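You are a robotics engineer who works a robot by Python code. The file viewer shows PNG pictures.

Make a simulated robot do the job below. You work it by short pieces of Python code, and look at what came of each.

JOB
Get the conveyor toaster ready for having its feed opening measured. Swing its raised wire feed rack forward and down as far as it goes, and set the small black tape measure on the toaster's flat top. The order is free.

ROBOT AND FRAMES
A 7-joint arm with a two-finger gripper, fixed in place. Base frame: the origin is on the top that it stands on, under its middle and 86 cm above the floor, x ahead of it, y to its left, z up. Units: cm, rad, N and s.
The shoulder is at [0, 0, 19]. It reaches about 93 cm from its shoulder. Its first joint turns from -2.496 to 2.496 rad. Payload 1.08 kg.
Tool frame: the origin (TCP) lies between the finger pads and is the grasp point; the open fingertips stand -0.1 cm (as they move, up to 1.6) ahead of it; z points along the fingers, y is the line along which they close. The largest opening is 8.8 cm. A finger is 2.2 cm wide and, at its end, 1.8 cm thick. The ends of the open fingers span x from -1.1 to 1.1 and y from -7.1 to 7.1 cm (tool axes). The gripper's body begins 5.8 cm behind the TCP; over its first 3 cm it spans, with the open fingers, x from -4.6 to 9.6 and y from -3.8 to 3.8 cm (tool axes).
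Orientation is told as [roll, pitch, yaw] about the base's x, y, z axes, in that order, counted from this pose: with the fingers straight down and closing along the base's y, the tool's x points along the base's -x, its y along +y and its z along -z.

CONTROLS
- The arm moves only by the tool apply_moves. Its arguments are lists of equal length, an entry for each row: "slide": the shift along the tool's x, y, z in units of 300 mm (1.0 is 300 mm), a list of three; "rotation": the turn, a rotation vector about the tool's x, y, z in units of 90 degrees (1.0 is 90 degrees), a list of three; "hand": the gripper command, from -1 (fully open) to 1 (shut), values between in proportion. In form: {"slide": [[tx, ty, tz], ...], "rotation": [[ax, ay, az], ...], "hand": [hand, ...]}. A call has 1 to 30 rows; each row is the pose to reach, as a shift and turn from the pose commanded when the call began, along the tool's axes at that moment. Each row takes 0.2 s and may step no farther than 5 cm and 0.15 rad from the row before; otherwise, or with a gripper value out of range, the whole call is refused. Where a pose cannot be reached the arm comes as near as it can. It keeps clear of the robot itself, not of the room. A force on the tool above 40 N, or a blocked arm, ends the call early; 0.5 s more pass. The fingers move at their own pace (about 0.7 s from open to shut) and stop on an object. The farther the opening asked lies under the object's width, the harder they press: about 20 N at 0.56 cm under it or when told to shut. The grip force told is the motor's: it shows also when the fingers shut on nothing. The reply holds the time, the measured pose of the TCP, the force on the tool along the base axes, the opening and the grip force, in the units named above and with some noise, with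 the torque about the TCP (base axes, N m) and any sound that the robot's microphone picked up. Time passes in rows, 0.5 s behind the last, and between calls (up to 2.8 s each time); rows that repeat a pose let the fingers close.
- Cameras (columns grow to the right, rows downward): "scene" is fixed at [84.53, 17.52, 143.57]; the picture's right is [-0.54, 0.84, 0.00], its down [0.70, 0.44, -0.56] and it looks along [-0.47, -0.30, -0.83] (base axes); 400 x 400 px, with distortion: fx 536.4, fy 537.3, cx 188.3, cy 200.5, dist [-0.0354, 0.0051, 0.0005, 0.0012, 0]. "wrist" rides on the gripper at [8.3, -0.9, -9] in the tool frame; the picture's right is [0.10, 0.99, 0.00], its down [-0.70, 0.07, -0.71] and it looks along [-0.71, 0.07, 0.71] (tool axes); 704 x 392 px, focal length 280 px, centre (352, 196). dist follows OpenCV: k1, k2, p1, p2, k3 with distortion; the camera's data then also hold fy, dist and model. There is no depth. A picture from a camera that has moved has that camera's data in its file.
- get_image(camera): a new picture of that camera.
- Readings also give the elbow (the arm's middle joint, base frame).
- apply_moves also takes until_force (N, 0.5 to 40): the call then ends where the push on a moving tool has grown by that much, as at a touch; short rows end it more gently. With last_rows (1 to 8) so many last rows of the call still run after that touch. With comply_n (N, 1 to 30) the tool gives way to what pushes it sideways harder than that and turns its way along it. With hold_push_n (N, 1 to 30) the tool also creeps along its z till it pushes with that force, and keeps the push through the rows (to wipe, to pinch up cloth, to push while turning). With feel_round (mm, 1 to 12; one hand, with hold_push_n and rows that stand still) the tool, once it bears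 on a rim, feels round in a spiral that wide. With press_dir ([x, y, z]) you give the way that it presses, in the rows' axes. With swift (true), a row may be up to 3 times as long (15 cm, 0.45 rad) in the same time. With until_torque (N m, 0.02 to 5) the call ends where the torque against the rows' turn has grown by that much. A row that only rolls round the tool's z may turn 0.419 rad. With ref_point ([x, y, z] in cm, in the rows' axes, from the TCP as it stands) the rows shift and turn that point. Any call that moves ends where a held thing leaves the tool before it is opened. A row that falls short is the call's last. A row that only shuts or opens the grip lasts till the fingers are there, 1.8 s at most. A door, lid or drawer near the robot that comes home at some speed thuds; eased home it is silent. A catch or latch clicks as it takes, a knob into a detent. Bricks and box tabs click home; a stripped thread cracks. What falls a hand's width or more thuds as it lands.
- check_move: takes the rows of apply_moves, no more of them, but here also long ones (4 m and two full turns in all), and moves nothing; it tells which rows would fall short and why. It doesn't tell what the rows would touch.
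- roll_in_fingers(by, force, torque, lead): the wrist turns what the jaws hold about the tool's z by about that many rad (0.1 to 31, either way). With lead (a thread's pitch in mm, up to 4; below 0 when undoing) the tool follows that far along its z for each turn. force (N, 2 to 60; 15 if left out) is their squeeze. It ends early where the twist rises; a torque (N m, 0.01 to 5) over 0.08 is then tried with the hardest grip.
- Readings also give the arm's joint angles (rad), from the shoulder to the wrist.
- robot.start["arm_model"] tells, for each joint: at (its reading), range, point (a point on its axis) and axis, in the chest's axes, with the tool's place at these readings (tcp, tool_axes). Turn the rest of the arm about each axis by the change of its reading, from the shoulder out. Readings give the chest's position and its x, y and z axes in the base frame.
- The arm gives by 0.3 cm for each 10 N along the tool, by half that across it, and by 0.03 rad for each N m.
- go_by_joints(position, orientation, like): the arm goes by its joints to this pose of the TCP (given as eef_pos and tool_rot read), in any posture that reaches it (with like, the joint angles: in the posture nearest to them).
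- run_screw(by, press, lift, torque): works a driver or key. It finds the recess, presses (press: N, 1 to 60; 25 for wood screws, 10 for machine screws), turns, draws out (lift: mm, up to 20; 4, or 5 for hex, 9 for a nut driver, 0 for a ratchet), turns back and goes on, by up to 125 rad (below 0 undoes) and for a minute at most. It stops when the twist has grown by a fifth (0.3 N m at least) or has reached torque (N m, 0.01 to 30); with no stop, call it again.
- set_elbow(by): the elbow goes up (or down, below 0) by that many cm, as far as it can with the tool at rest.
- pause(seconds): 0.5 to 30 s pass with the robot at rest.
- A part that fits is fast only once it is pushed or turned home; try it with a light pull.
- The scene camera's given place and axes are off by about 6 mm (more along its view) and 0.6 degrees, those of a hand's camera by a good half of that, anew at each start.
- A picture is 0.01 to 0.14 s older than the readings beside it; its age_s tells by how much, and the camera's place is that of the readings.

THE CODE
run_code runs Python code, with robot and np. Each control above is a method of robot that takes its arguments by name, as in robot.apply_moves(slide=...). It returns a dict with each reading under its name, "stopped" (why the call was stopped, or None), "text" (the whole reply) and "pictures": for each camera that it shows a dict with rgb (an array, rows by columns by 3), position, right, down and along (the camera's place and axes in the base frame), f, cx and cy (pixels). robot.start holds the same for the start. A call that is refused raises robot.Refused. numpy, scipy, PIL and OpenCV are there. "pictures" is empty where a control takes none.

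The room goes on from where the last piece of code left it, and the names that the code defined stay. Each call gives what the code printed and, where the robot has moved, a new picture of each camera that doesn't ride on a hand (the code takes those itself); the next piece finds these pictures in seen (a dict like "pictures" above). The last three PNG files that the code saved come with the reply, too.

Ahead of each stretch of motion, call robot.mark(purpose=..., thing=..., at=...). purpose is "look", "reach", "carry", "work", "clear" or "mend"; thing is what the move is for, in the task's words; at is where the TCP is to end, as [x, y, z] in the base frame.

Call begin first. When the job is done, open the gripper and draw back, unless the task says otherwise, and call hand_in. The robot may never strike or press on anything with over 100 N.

Request:
begin()

```text
The code runs in /workdir/runs/start0.
t: 0.0
eef_pos: [38.22, -7.91, 42.13]
tool_rot: [0.001, 0.0, 0.001]
ft_force: [0.8, 0.0, -0.4]
moment: [-0.01, -0.03, -0.01]
width: 8.78
grip_force: 0.2
joint angles: [0.201, 0.113, 0.003, 0.269, -0.007, 0.578, -0.204]
elbow: [19.8, -4.04, 64.85]
chest position: [-0.0, 0.05, 27.47]
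chest axes: [[1.0, 0.0, 0.0], [0.0, 1.0, 0.0], [0.0, 0.0, 1.0]]
at 0 s; pictures: scene
```

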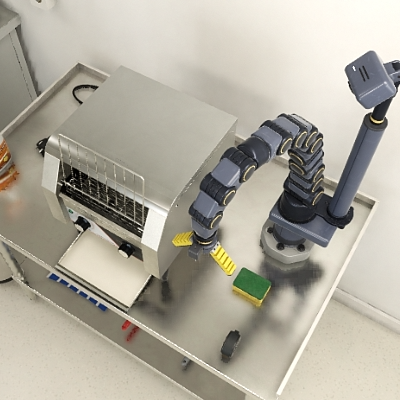

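```python
from PIL import Image
import cv2
print(robot.start.keys())
print(robot.start['arm_model'])
s=robot.get_image(camera='scene'); w=robot.get_image(camera='wrist')
ps=s['pictures']['scene']; pw=w['pictures']['wrist']
print({k:v for k,v in ps.items() if k!='rgb'})
print({k:v for k,v in pw.items() if k!='rgb'})
Image.fromarray(ps['rgb']).resize((1200,1200),Image.LANCZOS).save('s.png')
Image.fromarray(pw['rgb']).resize((1408,784),Image.LANCZOS).save('w.png')
```

```text
dict_keys(['stopped', 'text', 't', 'eef_pos', 'tool_rot', 'ft_force', 'moment', 'width', 'grip_force', 'joint angles', 'elbow', 'chest position', 'chest axes', 'pictures', 'arm_model'])
{'at': [0.20089, 0.11257, 0.00332, 0.26791, -0.00628, 0.57735, -0.2042], 'range': [[-2.46091, 2.46091], [-0.41888, 0.64577], [-0.62832, 0.62832], [-0.29671, 0.64577], [-2.86234, 2.86234], [-0.68068, 0.68068], [-3.00197, 3.00197]], 'point': [[0.0, 0.0, -8.5], [1.84, -0.38, 11.04], [5.48, -1.14, 21.62], [19.61, -4.14, 37.45], [25.03, -5.27, 38.34], [38.23, -8.0, 32.24], [38.23, -8.0, 26.24]], 'axis': [[0.0, 0.0, -1.0], [0.5987, 2.9396, 0.0], [1.849, -0.3766, -0.6629], [0.8067, 3.9177, 0.0245], [0.9666, -0.2, 0.1605], [0.608, 2.9377, -0.0001], [-0.0002, 0.0, -1.0]], 'slides': [False, False, False, False, False, False, False], 'tcp': [38.23, -8.0, 14.75], 'tool_axes': [[-1.0, 0.0, 0.0002], [0.0, 1.0, 0.0], [-0.0002, 0.0, -1.0]]}
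{'position': array([ 84.53,  17.52, 143.57]), 'right': array([-0.5357,  0.8444,  0.    ]), 'down': array([ 0.7   ,  0.4441, -0.5593]), 'along': array([-0.4723, -0.2996, -0.829 ]), 'f': 536.4, 'cx': 188.3, 'cy': 200.5, 'fy': 537.3, 'dist': array([-0.0354,  0.0051,  0.0005,  0.0012,  0.    ]), 'model': 'radial', 'age_s': 0.059}
{'position': array([29.83, -8.82, 51.27]), 'right': array([-1.028e-01,  9.947e-01,  5.000e-04]), 'down': array([0.7011, 0.0721, 0.7095]), 'along': array([ 0.7056,  0.0733, -0.7047]), 'f': 280.1, 'cx': 352.0, 'cy': 196.0, 'age_s': 0.051}
at 0 s; pictures: s.png, w.png
```

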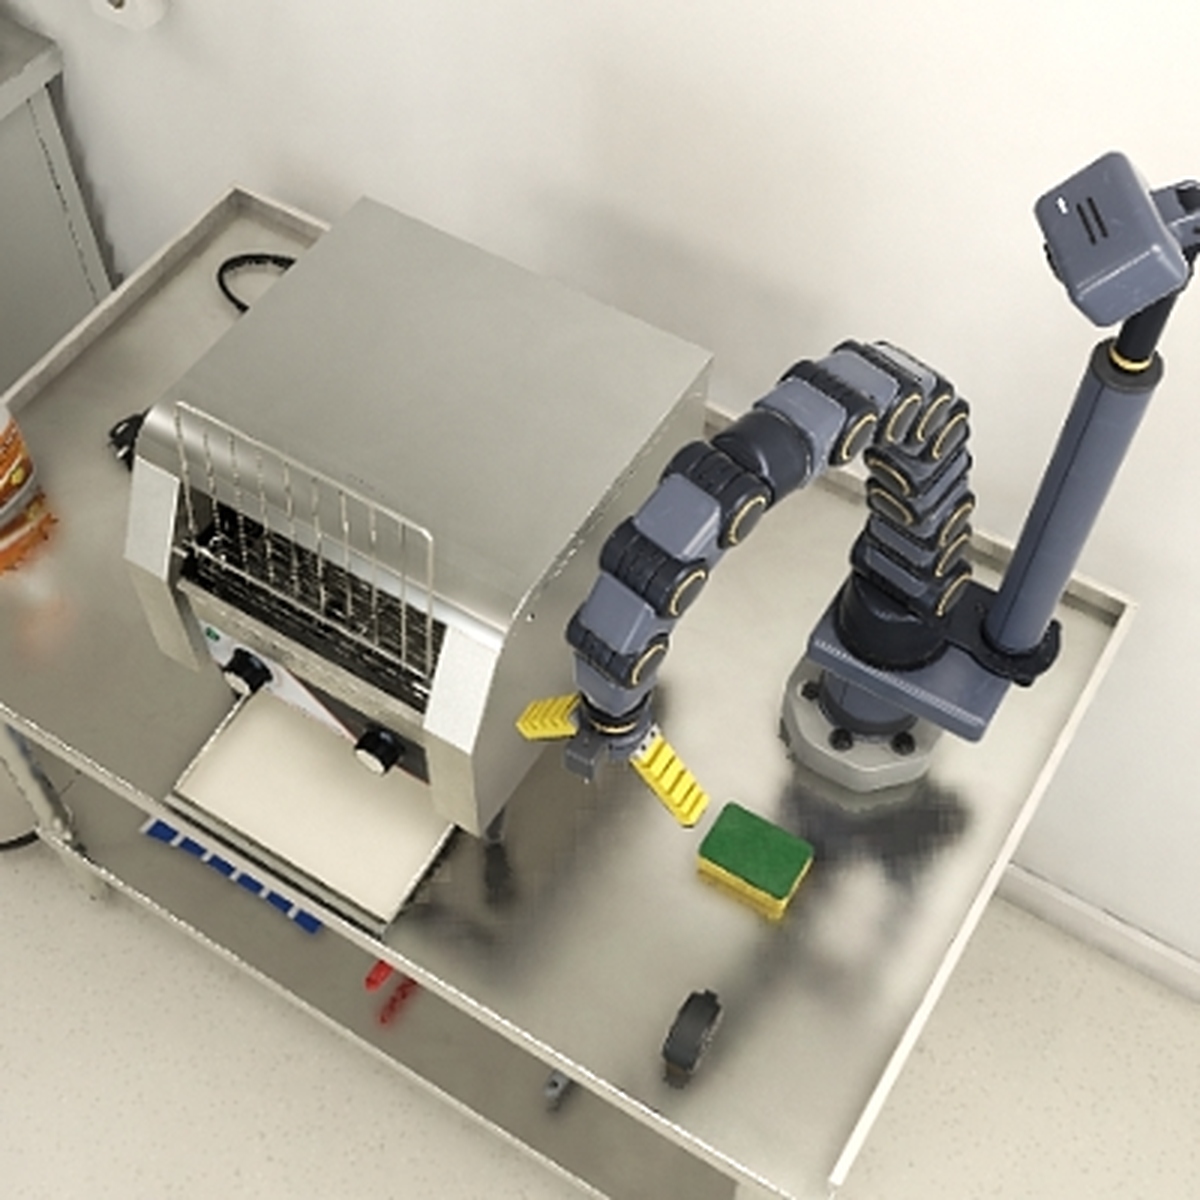

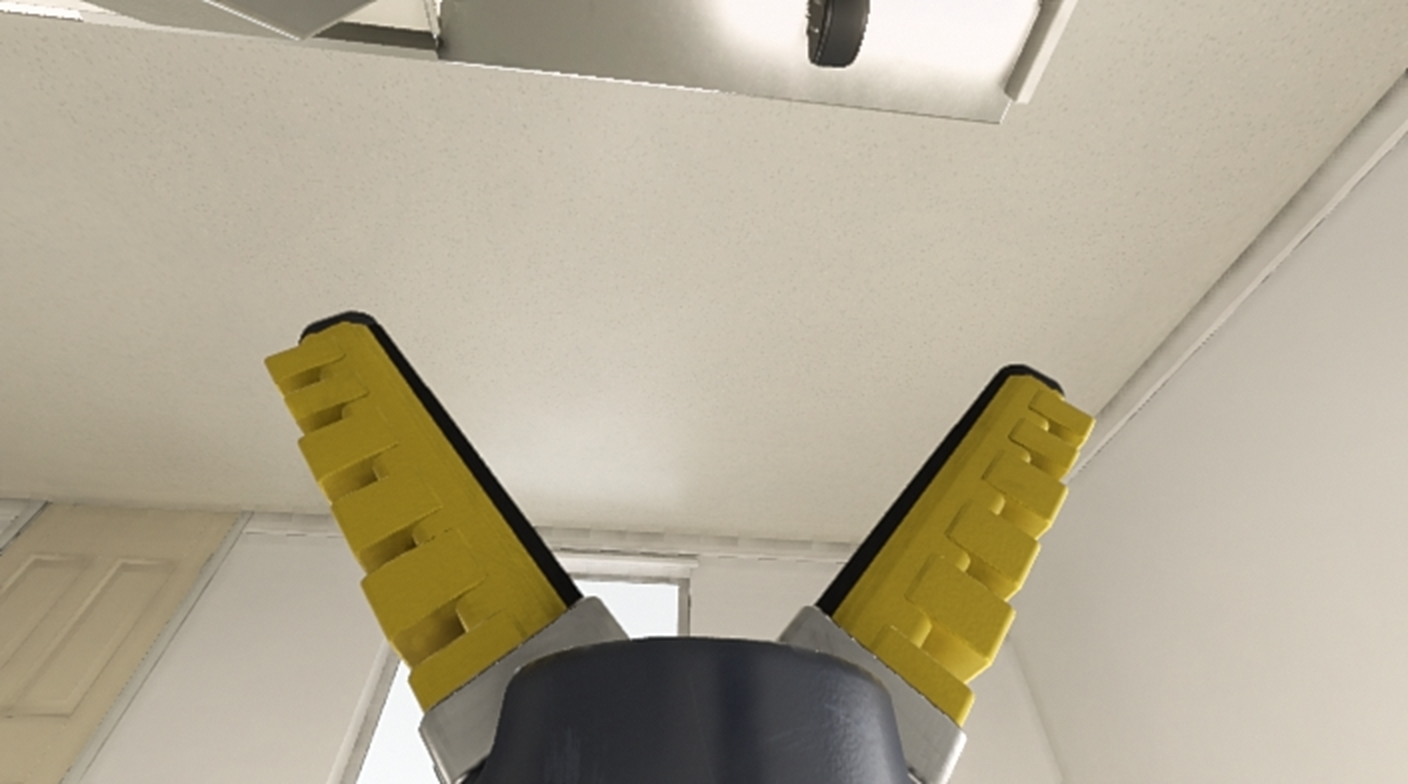

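```python
def ray(p,u,v):
    fx=p['f']; fy=p.get('fy',fx)
    if 'dist' in p:
        K=np.array([[fx,0,p['cx']],[0,fy,p['cy']],[0,0,1]])
        x,y=cv2.undistortPoints(np.array([[[u,v]]],float),K,np.array(p['dist']))[0,0]
    else:
        x=(u-p['cx'])/fx; y=(v-p['cy'])/fy
    d=np.array(p['along'])+x*np.array(p['right'])+y*np.array(p['down'])
    return np.array(p['position'],float), d/np.linalg.norm(d)
def onz(p,u,v,z):
    o,d=ray(p,u,v); return o+d*(z-o[2])/d[2]
def proj(p,P):
    P=np.array(P,float)-p['position']
    X=np.array([P@p['right'],P@p['down'],P@p['along']])
    fx=p['f']; fy=p.get('fy',fx)
    K=np.array([[fx,0,p['cx']],[0,fy,p['cy']],[0,0,1]])
    return cv2.projectPoints(X.reshape(1,3),np.zeros(3),np.zeros(3),K,np.array(p.get('dist',np.zeros(5)),float))[0].ravel()
def tri(obs):
    A=np.zeros((3,3));b=np.zeros(3)
    rs=[ray(*o) for o in obs]
    for o,d in rs:
        M=np.eye(3)-np.outer(d,d);A+=M;b+=M@o
    P=np.linalg.solve(A,b)
    return P,[np.linalg.norm(np.cross(P-o,d)) for o,d in rs]
def crop(p,box,k,name):
    im=p['rgb'] if isinstance(p,dict) else p
    Image.fromarray(im).crop(box).resize(((box[2]-box[0])*k,(box[3]-box[1])*k),Image.BICUBIC).save(name)
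np.set_printoptions(precision=2,suppress=True)
ims=[robot.get_image(camera='scene')['pictures']['scene']['rgb'].astype(float) for i in range(8)]
avg0=np.mean(ims,0).astype(np.uint8)
ps0=dict(ps); ps0['rgb']=avg0
crop(avg0,(30,110,190,300),7,'a.png')
crop(avg0,(200,260,290,380),10,'b.png')
crop(pw,(370,0,470,60),10,'c.png')
print(onz(ps,231,345,3),onz(ps,231,345,0))
print(tri([(ps,228,354),(pw,416,31)]))
```

```text
[37.71  1.36  3.  ] [36.71  1.02  0.  ]
(array([40.9 ,  1.99,  4.79]), [np.float64(0.14159823170796282), np.float64(0.14159823170795785)])
at 0 s; pictures: a.png, b.png, c.png
```

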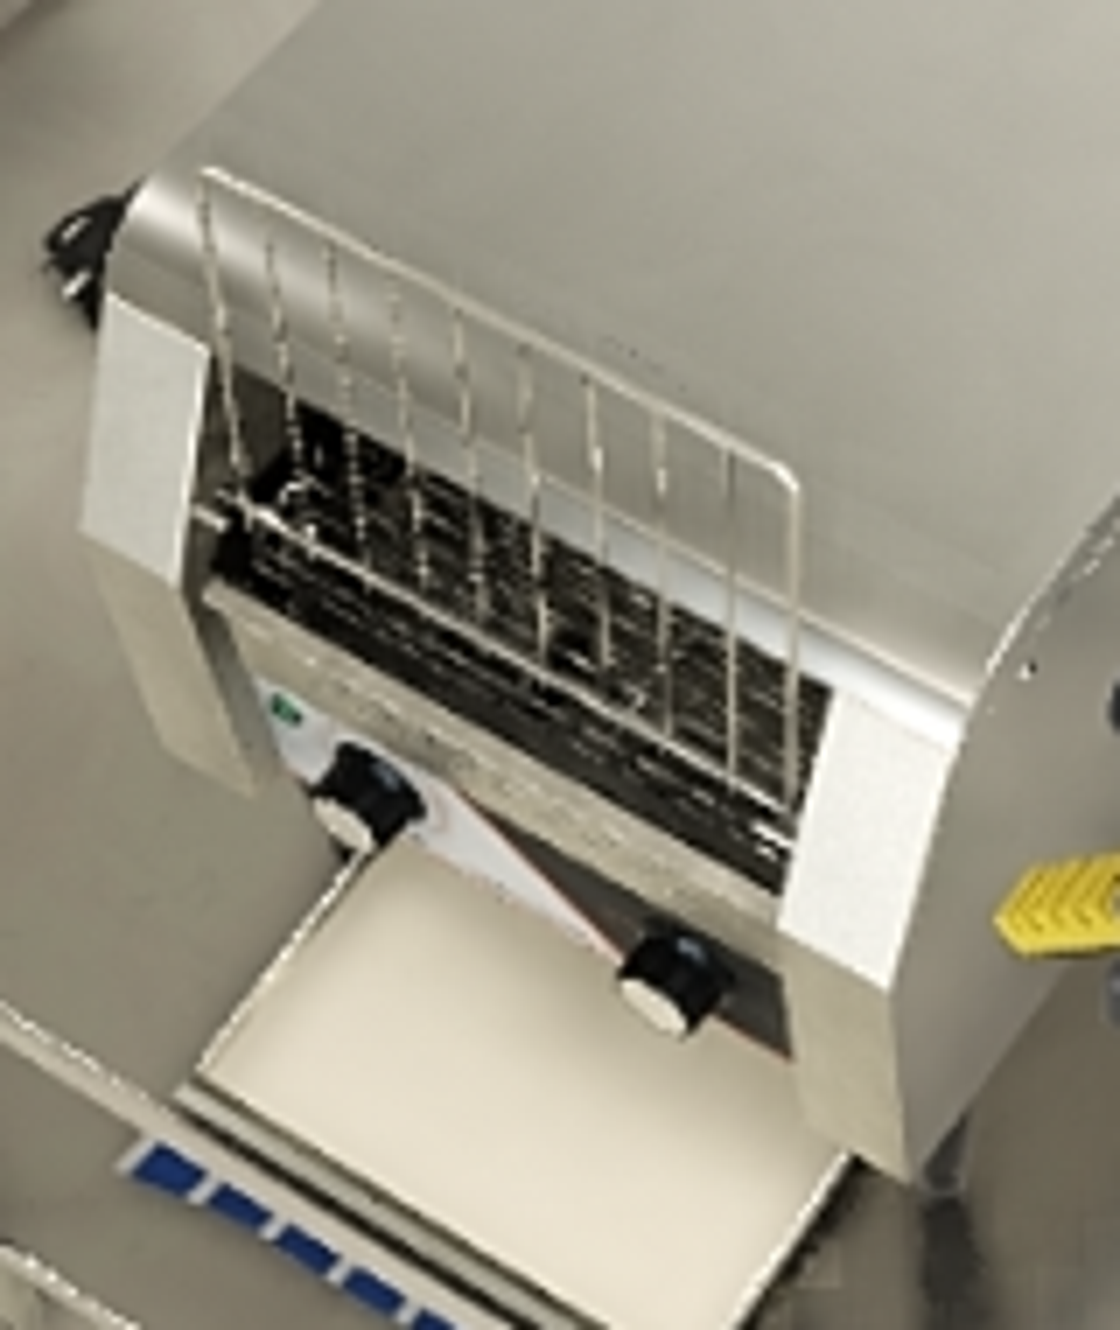

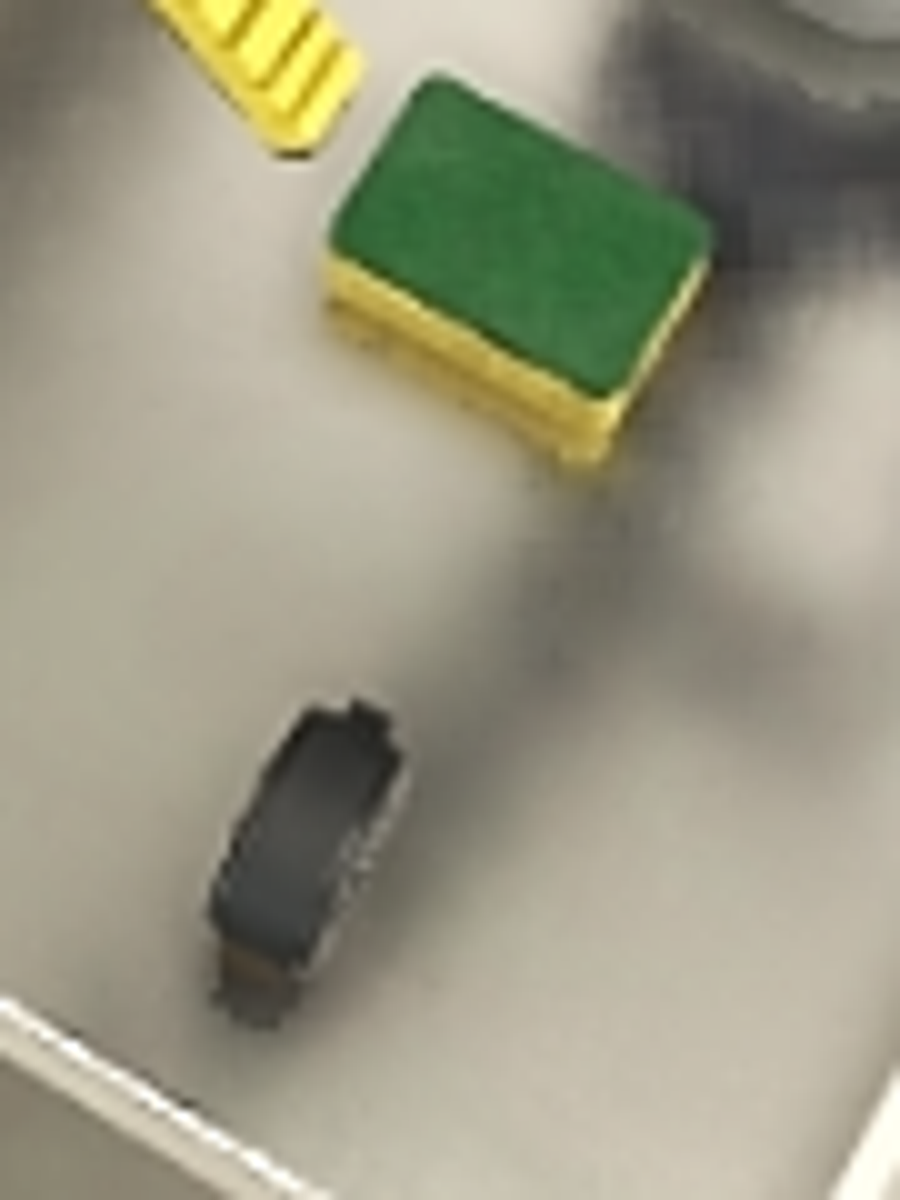

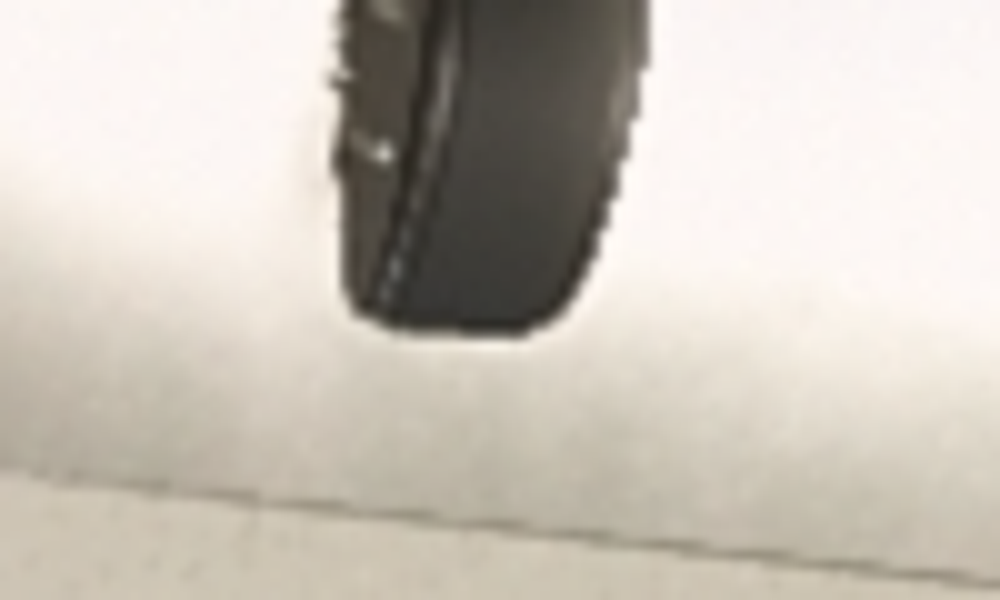

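```python
pw0=dict(pw)
pw0['rgb']=np.mean([robot.get_image(camera='wrist')['pictures']['wrist']['rgb'].astype(float) for i in range(6)],0).astype(np.uint8)
crop(pw0,(0,0,260,60),6,'c.png')
crop(avg0,(100,50,260,300),5,'a.png')
print(tri([(ps,156.4,250.9),(pw,150,19)]))
for z in (30,33,36,39,42):
    print(z,[onz(ps,u,v,z) for u,v in [(120.5,65.5),(237,118),(172,203),(53,134)]])
print('foot',onz(ps,164,279,0))
print('tray',[onz(ps,u,v,3) for u,v in [(58,263),(128,307),(151,276)]])
print('table',[onz(ps,u,v,2.5) for u,v in [(78,62),(379,201),(278,394),(0,233)]])
```

```text
(array([ 36.15, -22.12,  29.48]), [np.float64(0.2460576520496717), np.float64(0.2460576520496754)])
30 [array([-11.35, -68.11,  30.  ]), array([-11.55, -26.98,  30.  ]), array([ 22.7 , -26.62,  30.  ]), array([ 21.19, -67.5 ,  30.  ])]
33 [array([ -8.82, -65.85,  33.  ]), array([ -9.01, -25.81,  33.  ]), array([ 24.33, -25.45,  33.  ]), array([ 22.86, -65.26,  33.  ])]
36 [array([ -6.28, -63.59,  36.  ]), array([ -6.47, -24.63,  36.  ]), array([ 25.96, -24.29,  36.  ]), array([ 24.53, -63.01,  36.  ])]
39 [array([ -3.75, -61.33,  39.  ]), array([ -3.93, -23.46,  39.  ]), array([ 27.6 , -23.12,  39.  ]), array([ 26.21, -60.77,  39.  ])]
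42 [array([ -1.22, -59.07,  42.  ]), array([ -1.4 , -22.28,  42.  ]), array([ 29.23, -21.95,  42.  ]), array([ 27.88, -58.52,  42.  ])]
foot [ 30.04 -25.51   0.  ]
tray [array([ 43.65, -53.79,   3.  ]), array([ 43.72, -28.32,   3.  ]), array([ 32.41, -28.31,   3.  ])]
table [array([ -27.41, -103.97,    2.5 ]), array([-28.18,  17.85,   2.5 ]), array([42.27, 17.9 ,  2.5 ]), array([ 45.19, -75.78,   2.5 ])]
at 0 s; pictures: c.png, a.png
```

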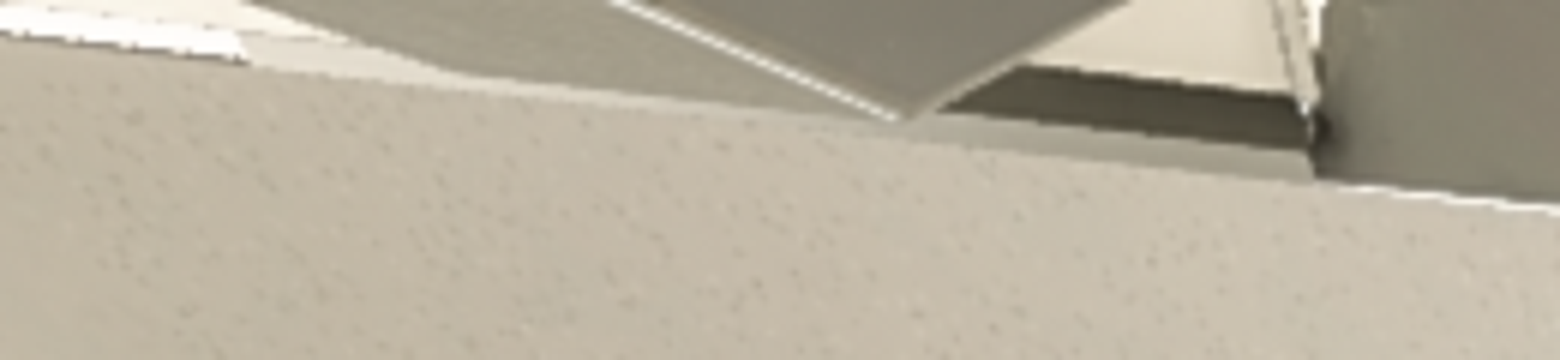

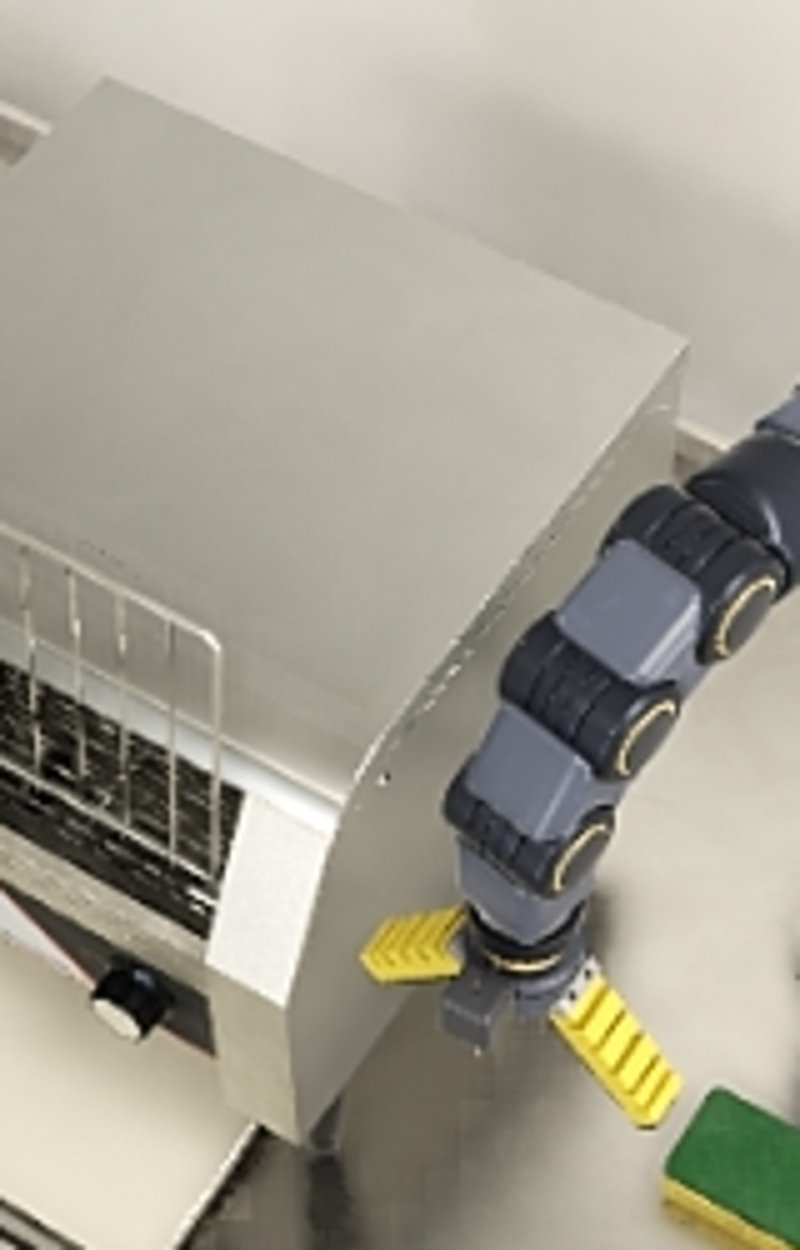

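```python
def ony(p,u,v,y):
    o,d=ray(p,u,v); return o+d*(y-o[1])/d[1]
A=lambda u,v:(30+u/7-.5,110+v/7-.5)
for nm,a,b in [('top',A(203,168),A(799,474)),('bottom',A(245,505),A(790,815)),('pin',A(205,512),A(785,845)),('cheek nose outer',A(80,527),A(888,990)),('cheek nose inner',A(180,585),A(778,925)),('cheek top outer',A(110,293),A(950,752)),('cheek top inner',A(208,348),A(838,688))]:
    for z in np.arange(20,60,.1):
        P=onz(ps,*a,z);Q=onz(ps,*b,z)
        if (P[1]+Q[1])/2>-40.6: print(nm,P,Q,np.linalg.norm(P-Q)); break
print(robot.check_move(slide=[[0,9.4/30,38/30]],rotation=[[0,0,0]],hand=[-1])['text'])
```

```text
top [ 30.7  -52.66  48.5 ] [ 30.42 -28.46  48.5 ] 24.19902808625531
bottom [ 33.11 -52.88  32.  ] [ 33.24 -28.25  32.  ] 24.63156841865821
pin [ 34.38 -53.6   32.5 ] [ 34.55 -27.5   32.5 ] 26.109482498834023
cheek nose outer [ 36.21 -58.86  29.8 ] [ 36.18 -22.26  29.8 ] 36.59857769731345
cheek nose inner [ 36.09 -54.14  29.5 ] [ 35.98 -27.05  29.5 ] 27.09234126260118
cheek top outer [ 31.62 -58.73  38.9 ] [ 31.6  -22.36  38.9 ] 36.371737683015425
cheek top inner [ 31.61 -54.16  38.8 ] [ 31.46 -26.96  38.8 ] 27.209300899992037
every row is in reach
at 0 s; pictures: scene
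```

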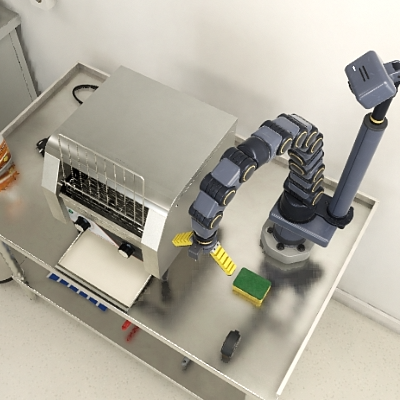

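```python
from scipy.spatial.transform import Rotation as Ro, Slerp
R0=np.diag([-1.,1,-1])
def Rrpy(r): return Ro.from_euler('xyz',r).as_matrix()@R0
def rpy(R): return Ro.from_matrix(R@R0).as_euler('xyz')
cur=dict(p=np.array([38.22,-7.95,42.2]),R=R0.copy(),h=-1.)
def rows(poses):
    sl=[list(cur['R'].T@(np.array(p)-cur['p'])/30) for p,R in poses]
    ro=[list(Ro.from_matrix(cur['R'].T@R).as_rotvec()/(np.pi/2)) for p,R in poses]
    return sl,ro
def check(poses):
    sl,ro=rows(poses)
    try: return robot.check_move(slide=sl,rotation=ro,hand=[cur['h']]*len(sl))['text']
    except robot.Refused as e: return 'REF '+str(e)
def Rzy(z,y):
    z=np.array(z,float);z/=np.linalg.norm(z);y=np.array(y,float);y-=z*(y@z);y/=np.linalg.norm(y)
    return np.c_[np.cross(y,z),y,z]
Ry=lambda a:Ro.from_rotvec([0,np.radians(a),0]).as_matrix()
Rz=lambda a:Ro.from_rotvec([0,0,np.radians(a)]).as_matrix()
Rx=lambda a:Ro.from_rotvec([np.radians(a),0,0]).as_matrix()
print(check([((38,1.5,4),R0),((36,-5,52),R0),((15,-35,54),R0),((15,-35,46),R0)]))
H=np.array([33.5,-29.5,32])
for sgn in (1,-1):
  for tilt in (0,30,45,60,90):
    ps_=[]
    for a in range(-10,101,10):
        t=np.radians(tilt)
        R=Ry(a)@Rzy([0,-np.cos(t),-np.sin(t)],[sgn,0,0])
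        ps_.append((H+Ry(a)@np.array([0,0,15.5]),R))
    print(sgn,tilt,check(ps_))
B=lambda u,v:(200+u/10-.5,260+v/10-.5)
print(onz(ps,*B(345,725),4.5),onz(ps,*B(255,945),4.5))
```

```text
would fall short: row 2, 3, 4 (row 2: joint 6 at its end (1 is at the shoulder); short by 2.6 cm and 0.0 rad; another posture of the arm reaches the last pose)
1 0 every row is in reach
1 30 would fall short: row 10, 11, 12 (row 10: joint 6 at its end (1 is at the shoulder); short by 1.1 cm and 0.07 rad; no clear posture reaches the last pose from here; it does with the tool turned by [-0.227, 0.122, 0.035] rad about the base axes)
1 45 would fall short: row 6, 7, 8, 9, 10, 11, 12 (row 6: joint 6 at its end (1 is at the shoulder); short by 1.0 cm and 0.052 rad; no clear posture reaches the last pose from here; it does with the tool turned by [0.314, -0.262, 0.314] rad about the base axes)
1 60 would fall short: row 4, 5, 6, 7, 8, 9, 10, 11, 12 (row 4: joint 6 at its end (1 is at the shoulder); short by 0.4 cm and 0.035 rad; no clear posture reaches the last pose from here)
1 90 would fall short: row 2, 3, 4, 5, 6, 7, 8, 9, 10, 11, 12 (row 2: joint 6 at its end (1 is at the shoulder); short by 1.2 cm and 0.07 rad; no clear posture reaches the last pose from here)
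-1 0 would fall short: row 12 (row 12: joint 6 at its end (1 is at the shoulder); short by 2.4 cm and 5.393 rad; another posture of the arm reaches the last pose)
-1 30 would fall short: row 10, 11, 12 (row 10: joint 6, 7 at its end (1 is at the shoulder); short by 0.7 cm and 0.052 rad; no clear posture reaches the last pose from here; it does with the tool turned by [0.192, -0.087, 0.157] rad about the base axes)
-1 45 would fall short: row 6, 7, 8, 9, 10, 11, 12 (row 6: joint 6 at its end (1 is at the shoulder); short by 0.9 cm and 0.052 rad; no clear posture reaches the last pose from here; it does with the tool turned by [0.314, -0.262, 0.314] rad about the base axes)
-1 60 would fall short: row 4, 5, 6, 7, 8, 9, 10, 11, 12 (row 4: joint 6 at its end (1 is at the shoulder); short by 0.4 cm and 0.035 rad; no clear posture reaches the last pose from here)
-1 90 would fall short: row 2, 3, 4, 5, 6, 7, 8, 9, 10, 11, 12 (row 2: joint 6 at its end (1 is at the shoulder); short by 1.2 cm and 0.07 rad; no clear posture reaches the last pose from here)
[34.67  0.43  4.5 ] [41.15  1.41  4.5 ]
at 0 s; pictures: scene
```

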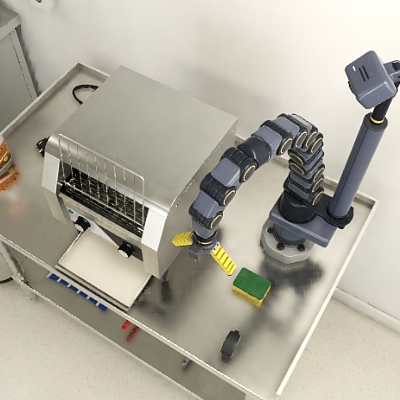

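```python
from scipy.optimize import least_squares
rng=np.array(robot.start['arm_model']['range'])
rv=lambda v:Ro.from_rotvec(v).as_matrix()
def fk(q,pts=False):
    R=rv([0,0,-q[0]]);p=np.array([0,0,27.47]);P=[p]
    def seg(ax,a,L):
        nonlocal R,p
        R=R@rv(np.array(ax,float)*a);p=p+R[:,2]*L;P.append(p)
    for i in range(3):seg([0,1,0],q[1],5.6)
    for i in range(2):seg([1,0,0],q[2],5.6)
    for i in range(4):seg([0,1,0],q[3],5.6)
    seg([0,0,1],q[4],5.38)
    for L in (5.6,5.6,6):seg([0,1,0],q[5],L)
    seg([0,0,1],q[6],11.5)
    return (p,R,np.array(P)) if pts else (p,R)
q0=np.array(robot.start['arm_model']['at'])
print(fk(q0))
def ik(p,R,qi,w=0.05):
    def f(q):
        a,b=fk(q);return np.r_[a-p,20*Ro.from_matrix(R.T@b).as_rotvec(),w*(q-qi)*np.array([1,3,2,4,1,3,1])]
    s=least_squares(f,np.clip(qi,rng[:,0]+1e-4,rng[:,1]-1e-4),bounds=(rng[:,0],rng[:,1]))
    return s.x,np.linalg.norm(s.fun[:6])
for tilt in (0,10,20,30):
    print('tilt',tilt,'pick',*ik(np.array([38,1.4,3.5]),Rz(8)@Ry(-tilt)@R0,q0))
    for r in (36,40,46):
        for z in (46,52):
            print('   ',r,z,*ik(np.array([r,0,z]),Ry(-tilt)@R0,q0*np.array([0,1,0,1,0,1,0])))
```

```text
(array([38.21, -7.99, 42.19]), array([[-1., -0.,  0.],
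       [-0.,  1.,  0.],
       [-0.,  0., -1.]]))
tilt 0 pick [-0.03  0.31 -0.02  0.48  0.07  0.1  -0.15] 0.0005180998236601721
    36 46 [-0.    0.08  0.    0.26 -0.    0.62  0.  ] 3.247337242164323e-05
    36 52 [-0.    0.09  0.    0.19 -0.    0.68  0.  ] 1.5205428607394462
    40 46 [-0.    0.14  0.    0.19 -0.    0.65  0.  ] 0.00017621512189796483
    40 52 [-0.    0.13  0.    0.16 -0.    0.68  0.  ] 2.3768896117630183
    46 46 [ 0.    0.21 -0.    0.1   0.    0.68  0.  ] 1.1163485462499274
    46 52 [-0.    0.19  0.    0.1  -0.    0.68 -0.  ] 4.011897799351327
tilt 10 pick [-0.03  0.29  0.02  0.53  0.03 -0.01 -0.17] 0.0006593414735015109
    36 46 [-0.    0.03  0.    0.32 -0.    0.53  0.  ] 0.00011577859665235356
    36 52 [-0.    0.06  0.    0.22 -0.    0.63  0.  ] 7.9961356293865e-05
    40 46 [-0.    0.08  0.    0.27 -0.    0.55  0.  ] 3.298737917701007e-05
    40 52 [-0.    0.12  0.    0.16 -0.    0.66  0.  ] 0.0002538213607727389
    46 46 [ 0.    0.17 -0.    0.16  0.    0.6  -0.  ] 0.00021956584663291397
    46 52 [ 0.    0.19 -0.    0.08  0.    0.68  0.  ] 1.1800785386772124
tilt 20 pick [-0.02  0.29  0.05  0.58 -0.02 -0.13 -0.18] 0.0008008376302570674
    36 46 [ 0.   -0.01 -0.    0.38  0.    0.44 -0.  ] 0.00024372617227330607
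    36 52 [-0.    0.01  0.    0.29 -0.    0.53  0.  ] 0.00010085810018690741
    40 46 [-0.    0.04  0.    0.34 -0.    0.45  0.  ] 0.00019131658147360036
    40 52 [-0.    0.06  0.    0.24 -0.    0.55  0.  ] 1.802947426080258e-05
    46 46 [ 0.    0.11 -0.    0.25  0.    0.48 -0.  ] 6.356709923821595e-05
    46 52 [ 0.    0.15 -0.    0.14  0.    0.59 -0.  ] 0.0002586432006875452
tilt 30 pick [ 0.01  0.3   0.07  0.62 -0.08 -0.25 -0.21] 0.0009402197384058497
    36 46 [ 0.   -0.05 -0.    0.44  0.    0.34 -0.  ] 0.000362989219488093
    36 52 [ 0.   -0.04 -0.    0.36  0.    0.43 -0.  ] 0.0002442966887917954
    40 46 [-0.   -0.01  0.    0.4  -0.    0.35  0.  ] 0.00032746440272182645
    40 52 [-0.    0.01  0.    0.32 -0.    0.44  0.  ] 0.00019595673156066063
    46 46 [-0.    0.07  0.    0.33 -0.    0.37  0.  ] 0.0002461196518752791
    46 52 [-0.    0.08  0.    0.24 -0.    0.47  0.  ] 7.38349571995417e-05
at 0 s; pictures: none, as the robot has not moved
```

```python
from scipy.interpolate import PchipInterpolator
def plan(wps,vmax=3.5,wmax=0.12,nmin=3):
    P=np.array([cur['p']]+[np.array(w[0],float) for w in wps]);Rs=Ro.from_matrix([cur['R']]+[w[1] for w in wps])
    hs=[cur['h']]
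    for w in wps: hs.append(w[2] if len(w)>2 else hs[-1])
    d=[max(np.linalg.norm(P[i+1]-P[i])/vmax,(Rs[i].inv()*Rs[i+1]).magnitude()/wmax,1e-3) for i in range(len(wps))]
    T=np.r_[0,np.cumsum(d)];sp=PchipInterpolator(T,P);sl=Slerp(T,Rs)
    n=max(nmin,int(np.ceil(T[-1]))+2)
    while True:
        k=np.arange(1,n+1);v=np.minimum(1,np.minimum(k,n+1-k)/3);t=np.clip(np.cumsum(v)/v.sum()*T[-1],0,T[-1])
        X=sp(np.r_[0,t])
        if np.linalg.norm(np.diff(X,axis=0),axis=1).max()<4.8:break
        n+=1
    return [(sp(x),sl(x).as_matrix()) for x in t],[float(np.interp(x,T,hs)) for x in t]
def run(poses,hs,**kw):
    global last
    sl,ro=rows(poses)
    r=robot.apply_moves(slide=sl,rotation=ro,hand=list(hs),**kw);last=r
    if r['stopped'] or 'comply_n' in kw:
        cur.update(p=np.array(r['eef_pos'],float),R=Rrpy(r['tool_rot']),h=hs[-1])
    else: cur.update(p=np.array(poses[-1][0],float),R=poses[-1][1],h=hs[-1])
    print(r['text']);return r
def shot(cam,n=4):
    L=[robot.get_image(camera=cam)['pictures'][cam] for i in range(n)]
    p=dict(L[-1]);p['rgb']=np.mean([l['rgb'].astype(float) for l in L],0).astype(np.uint8)
    for k in ('position','right','down','along'):p[k]=np.mean([l[k] for l in L],0)
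    return p
Rg=Rz(7)@Ry(-12)@R0
G=np.array([38,1.2,4.0]);pre=G-Rg[:,2]*10
robot.mark(purpose='reach',thing='small black tape measure',at=list(G))
r=run(*plan([(pre,Rg,-1)]))
pw1=shot('wrist');crop(pw1,(0,0,704,392),2,'w.png')
```

```text
t: 2.6
eef_pos: [35.81, 0.94, 13.91]
tool_rot: [0.002, -0.203, 0.12]
ft_force: [0.0, 0.0, 0.0]
moment: [0.0, 0.01, -0.03]
width: 8.78
grip_force: 0.2
joint angles: [-0.012, 0.164, 0.01, 0.576, 0.061, 0.047, -0.18]
elbow: [25.57, 0.19, 51.91]
joints allow a turn about the tool's z of: [4.189, -4.014]
chest position: [-0.0, 0.05, 27.47]
chest axes: [[1.0, 0.0, 0.0], [0.0, 1.0, 0.0], [0.0, 0.0, 1.0]]
at 3 s; pictures: scene, w.png
```

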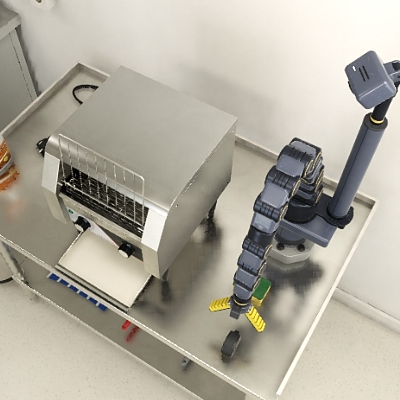

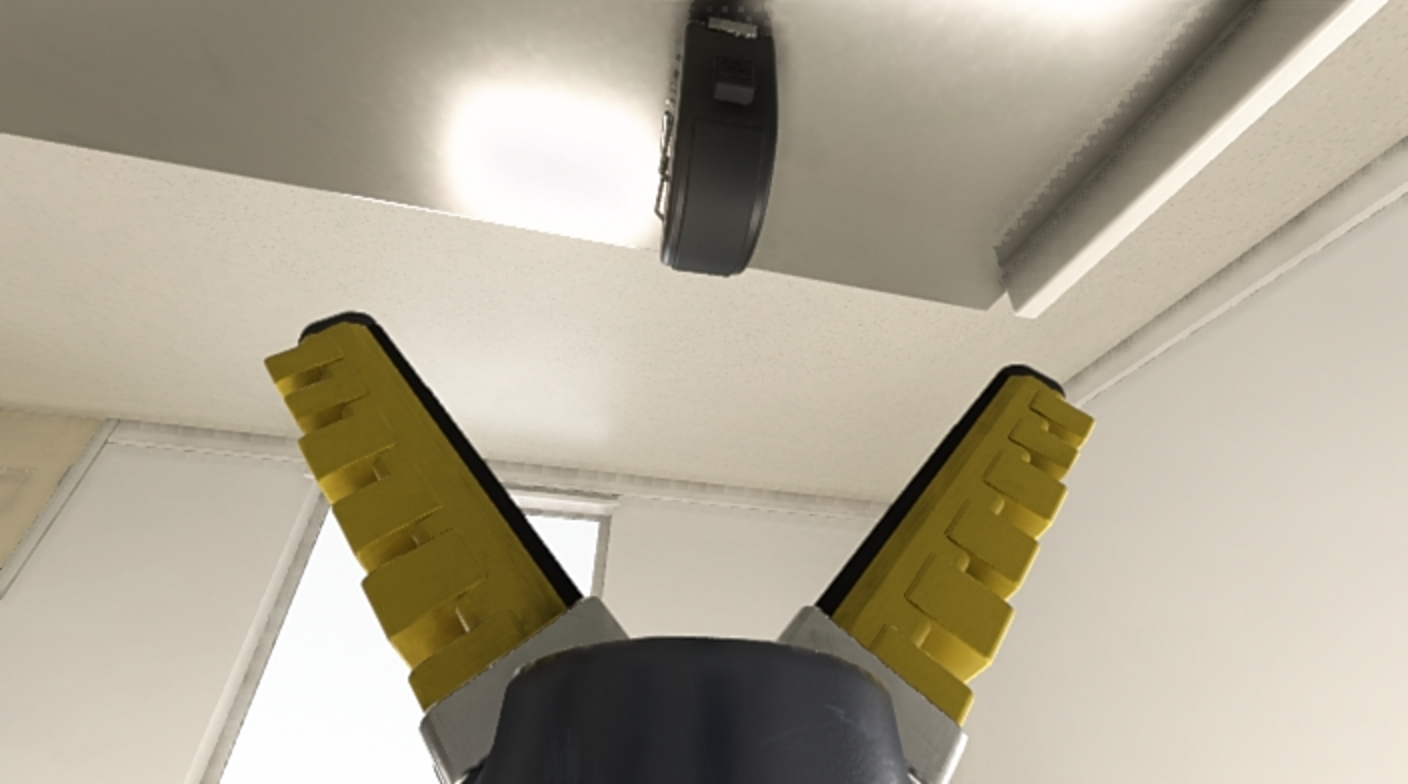

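```python
im=(255*(pw1['rgb']/255.)**0.6).astype(np.uint8)
crop(im,(300,0,420,150),7,'c.png')
print('hook bottom',onz(pw1,345,11,0),onz(pw1,385,17,0))
for z in (5,5.5,6,6.5): print(z,onz(pw1,335,134,z),onz(pw1,371,137,z))
print(tri([(pw1,367,46),(ps,*B(365,715))]))
ps1=shot('scene',8)
def overlay(p,curves,box,k,name,gam=1):
    im=(255*(p['rgb']/255.)**gam).astype(np.uint8)
    im=np.array(Image.fromarray(im).crop(box).resize(((box[2]-box[0])*k,(box[3]-box[1])*k),Image.BICUBIC))
    for c in curves:
        uv=np.array([(proj(p,P)+.5-np.array(box[:2]))*k for P in c]).astype(np.int32)
        cv2.polylines(im,[uv],False,(255,0,0),1)
    Image.fromarray(im).save(name)
th=np.linspace(0,2*np.pi,50)
cv=[[np.array([37.9,1.15,3.05])+Rz(7)@np.array([3.05*np.cos(t),s,3.05*np.sin(t)]) for t in th] for s in (-1.4,1.4)]
overlay(pw1,cv,(300,0,420,150),7,'c.png',.6);overlay(ps1,cv,(205,315,260,375),14,'b.png',.6);overlay(pw0,cv,(370,0,470,60),8,'a.png',.6)
```

```text
hook bottom [34.92 -0.03  0.  ] [34.66  2.73  0.  ]
5 [41.45  0.68  5.  ] [41.09  3.48  5.  ]
5.5 [40.96  0.62  5.5 ] [40.61  3.33  5.5 ]
6 [40.47  0.56  6.  ] [40.13  3.18  6.  ]
6.5 [39.98  0.5   6.5 ] [39.66  3.04  6.5 ]
(array([34.28,  1.04,  5.08]), [np.float64(0.2334212332198191), np.float64(0.2334212332198121)])
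at 3 s; pictures: c.png, b.png, a.png
```

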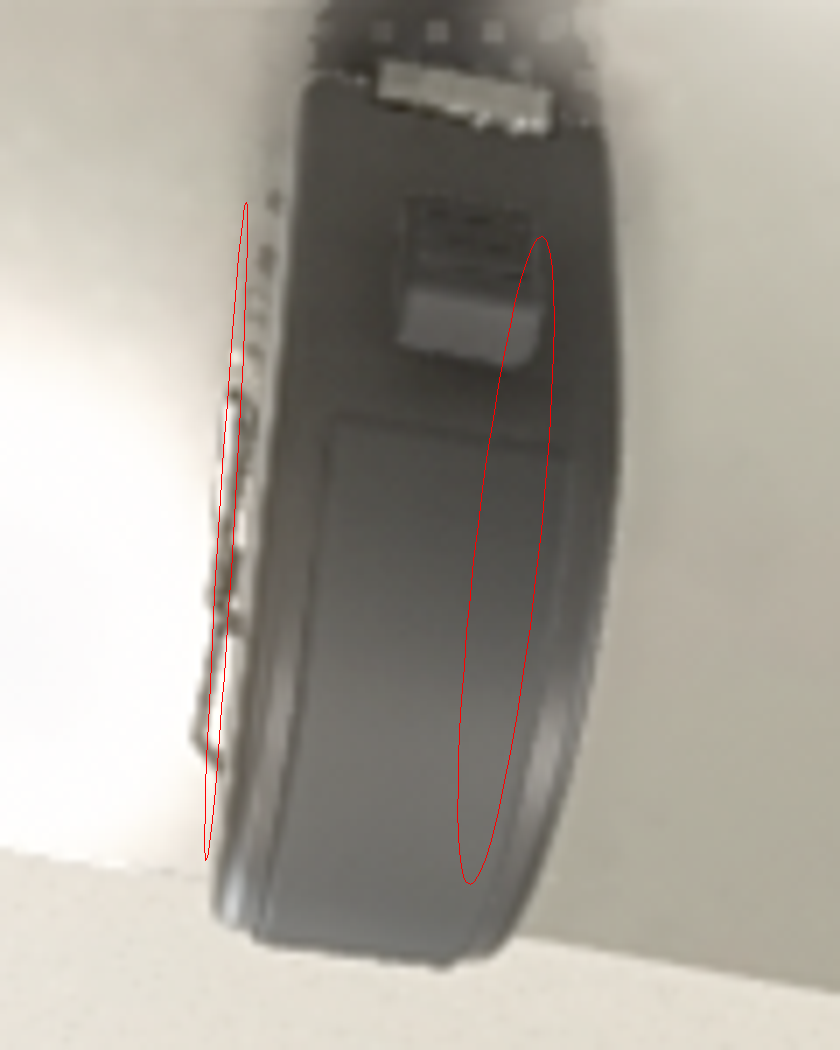

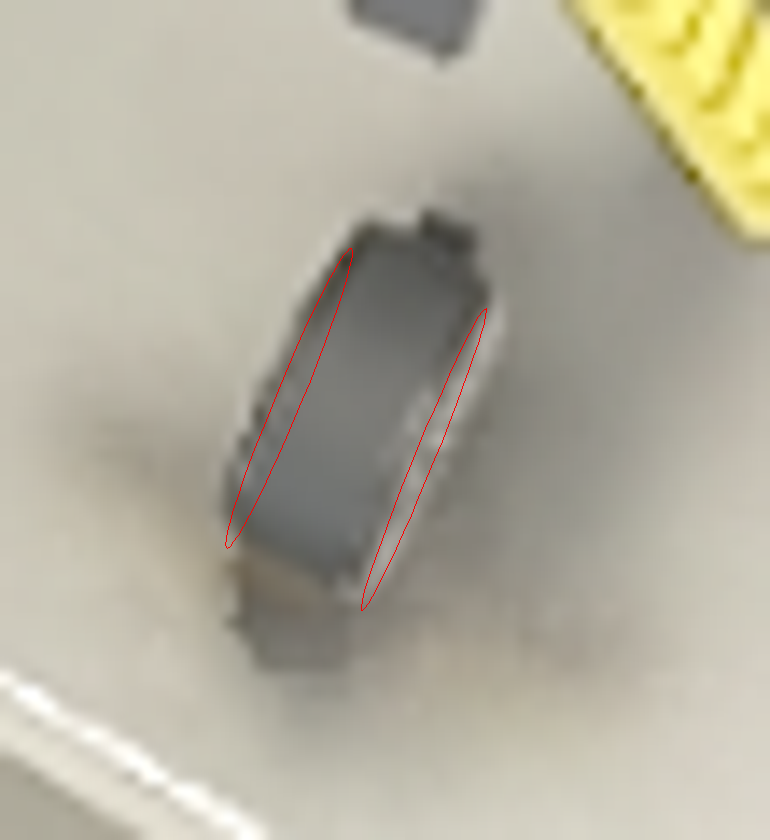

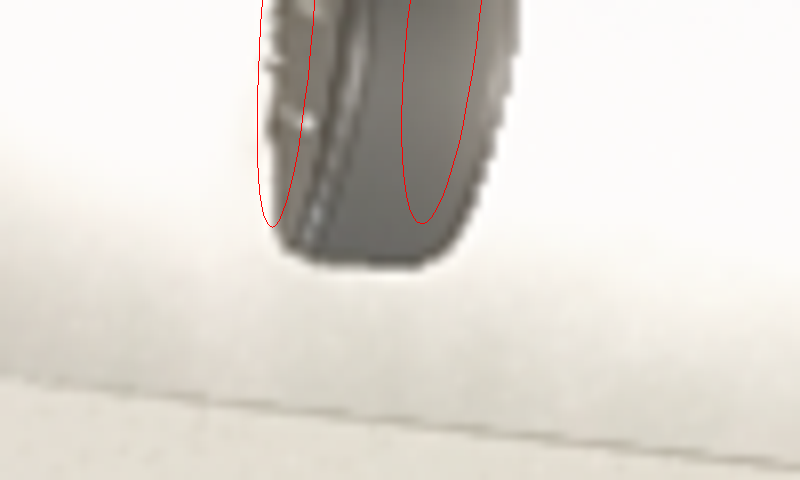

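```python
G=np.array([37.8,1.4,4.0])
robot.mark(purpose='reach',thing='small black tape measure',at=list(G))
P_,H_=plan([(G,Rg,-0.35)],vmax=2.5)
P_+= [P_[-1]];H_+=[1.0]
r=run(P_,H_)
pw2=shot('wrist');crop(pw2,(0,0,704,392),2,'w.png')
```

```text
t: 5.1
eef_pos: [37.82, 1.32, 4.39]
tool_rot: [-0.001, -0.209, 0.12]
ft_force: [-1.8, 0.5, 3.0]
moment: [-0.01, 0.03, 0.0]
width: 2.7
grip_force: 22.1
joint angles: [-0.031, 0.283, 0.023, 0.546, 0.054, -0.033, -0.178]
elbow: [31.07, 0.39, 43.25]
joints allow a turn about the tool's z of: [5.061, -4.712]
chest position: [-0.0, 0.05, 27.47]
chest axes: [[1.0, 0.0, 0.0], [0.0, 1.0, 0.0], [0.0, 0.0, 1.0]]
at 5 s; pictures: scene, w.png
```

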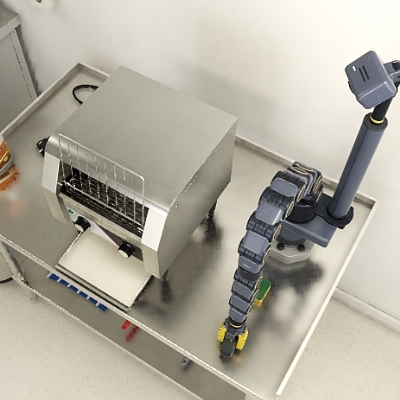

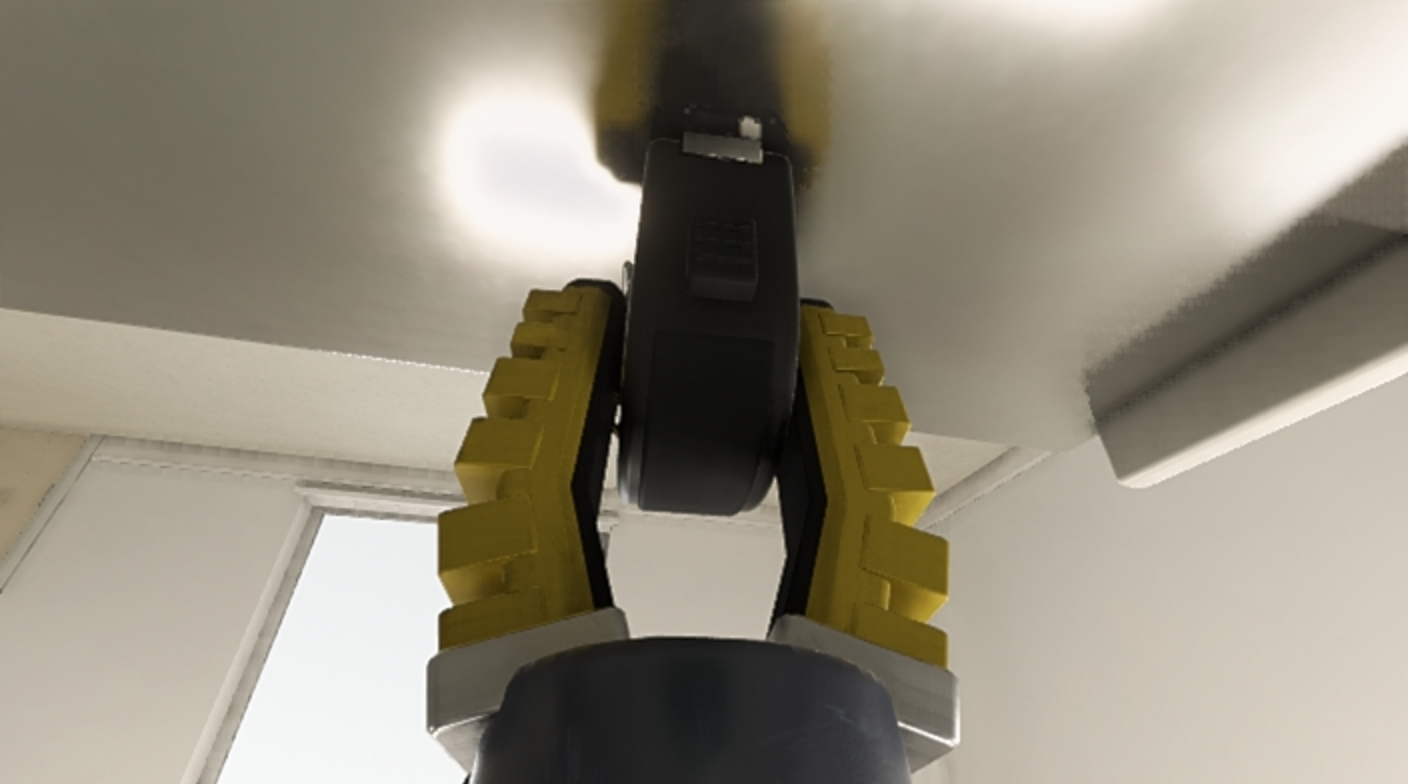

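```python
Rt=lambda yaw,t=12:Rz(yaw)@Ry(-t)@R0
wps=[((37.3,1.2,14),Rt(6),1),((34,-2,40),Rt(-4,14)),((30,-12,52),Rt(-22,16)),((22,-25,53.5),Rt(-45,15)),((15,-34,51),Rt(-58)),((14.8,-34.3,48.8),Rt(-58))]
P_,H_=plan(wps,vmax=3.9)
print(len(P_),check(P_))
q=np.array(last['joint angles'])
for p,R in P_:
    q,e=ik(p,R,q);print(p,q,round(e,2))
```

```text
23 every row is in reach
[37.76  1.4   5.3 ] [-0.03  0.27  0.02  0.55  0.06 -0.02 -0.18] 0.0
[37.65  1.36  7.9 ] [-0.03  0.24  0.02  0.56  0.06 -0.   -0.17] 0.0
[37.44  1.27 11.79] [-0.02  0.2   0.01  0.56  0.07  0.04 -0.16] 0.0
[37.18  1.14 15.67] [-0.02  0.15 -0.    0.56  0.08  0.08 -0.14] 0.0
[36.85  0.92 19.64] [-0.01  0.11 -0.01  0.55  0.08  0.12 -0.12] 0.0
[36.44  0.61 23.66] [-0.01  0.08 -0.02  0.54  0.09  0.17 -0.09] 0.0
[35.97  0.19 27.66] [ 0.01  0.05 -0.03  0.52  0.08  0.23 -0.07] 0.0
[35.44 -0.34 31.57] [ 0.03  0.02 -0.03  0.5   0.08  0.28 -0.05] 0.0
[34.86 -0.97 35.32] [ 0.05  0.   -0.03  0.48  0.07  0.33 -0.04] 0.0
[34.23 -1.71 38.83] [ 0.08 -0.01 -0.03  0.45  0.06  0.38 -0.03] 0.0
[33.54 -2.81 42.24] [ 0.11 -0.02 -0.03  0.42  0.06  0.42  0.  ] 0.0
[32.72 -4.89 45.88] [ 0.17 -0.02 -0.02  0.38  0.04  0.48  0.03] 0.0
[31.76 -7.62 49.16] [ 0.24 -0.02 -0.01  0.34  0.01  0.52  0.03] 0.0
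[ 30.62 -10.59  51.44] [ 0.31 -0.02  0.01  0.31 -0.03  0.56  0.03] 0.0
[ 29.25 -13.49  52.33] [ 0.38 -0.01  0.02  0.3  -0.06  0.57  0.03] 0.0
[ 27.4  -16.74  52.88] [ 0.46 -0.01  0.04  0.29 -0.1   0.58  0.04] 0.0
[ 25.23 -20.21  53.27] [ 0.54 -0.01  0.06  0.28 -0.14  0.59  0.04] 0.0
[ 22.95 -23.61  53.48] [ 0.62  0.    0.08  0.26 -0.19  0.6   0.03] 0.0
[ 20.57 -26.96  53.4 ] [ 0.7   0.02  0.1   0.25 -0.23  0.61  0.01] 0.0
[ 17.68 -30.64  52.79] [ 0.78  0.03  0.13  0.23 -0.28  0.62 -0.04] 0.0
[ 15.44 -33.42  51.64] [ 0.84  0.05  0.15  0.23 -0.31  0.62 -0.05] 0.0
[ 14.88 -34.17  50.29] [ 0.85  0.05  0.15  0.24 -0.33  0.6  -0.03] 0.0
[ 14.8 -34.3  48.8] [ 0.86  0.04  0.16  0.26 -0.34  0.57 -0.02] 0.0
at 5 s; pictures: scene
```

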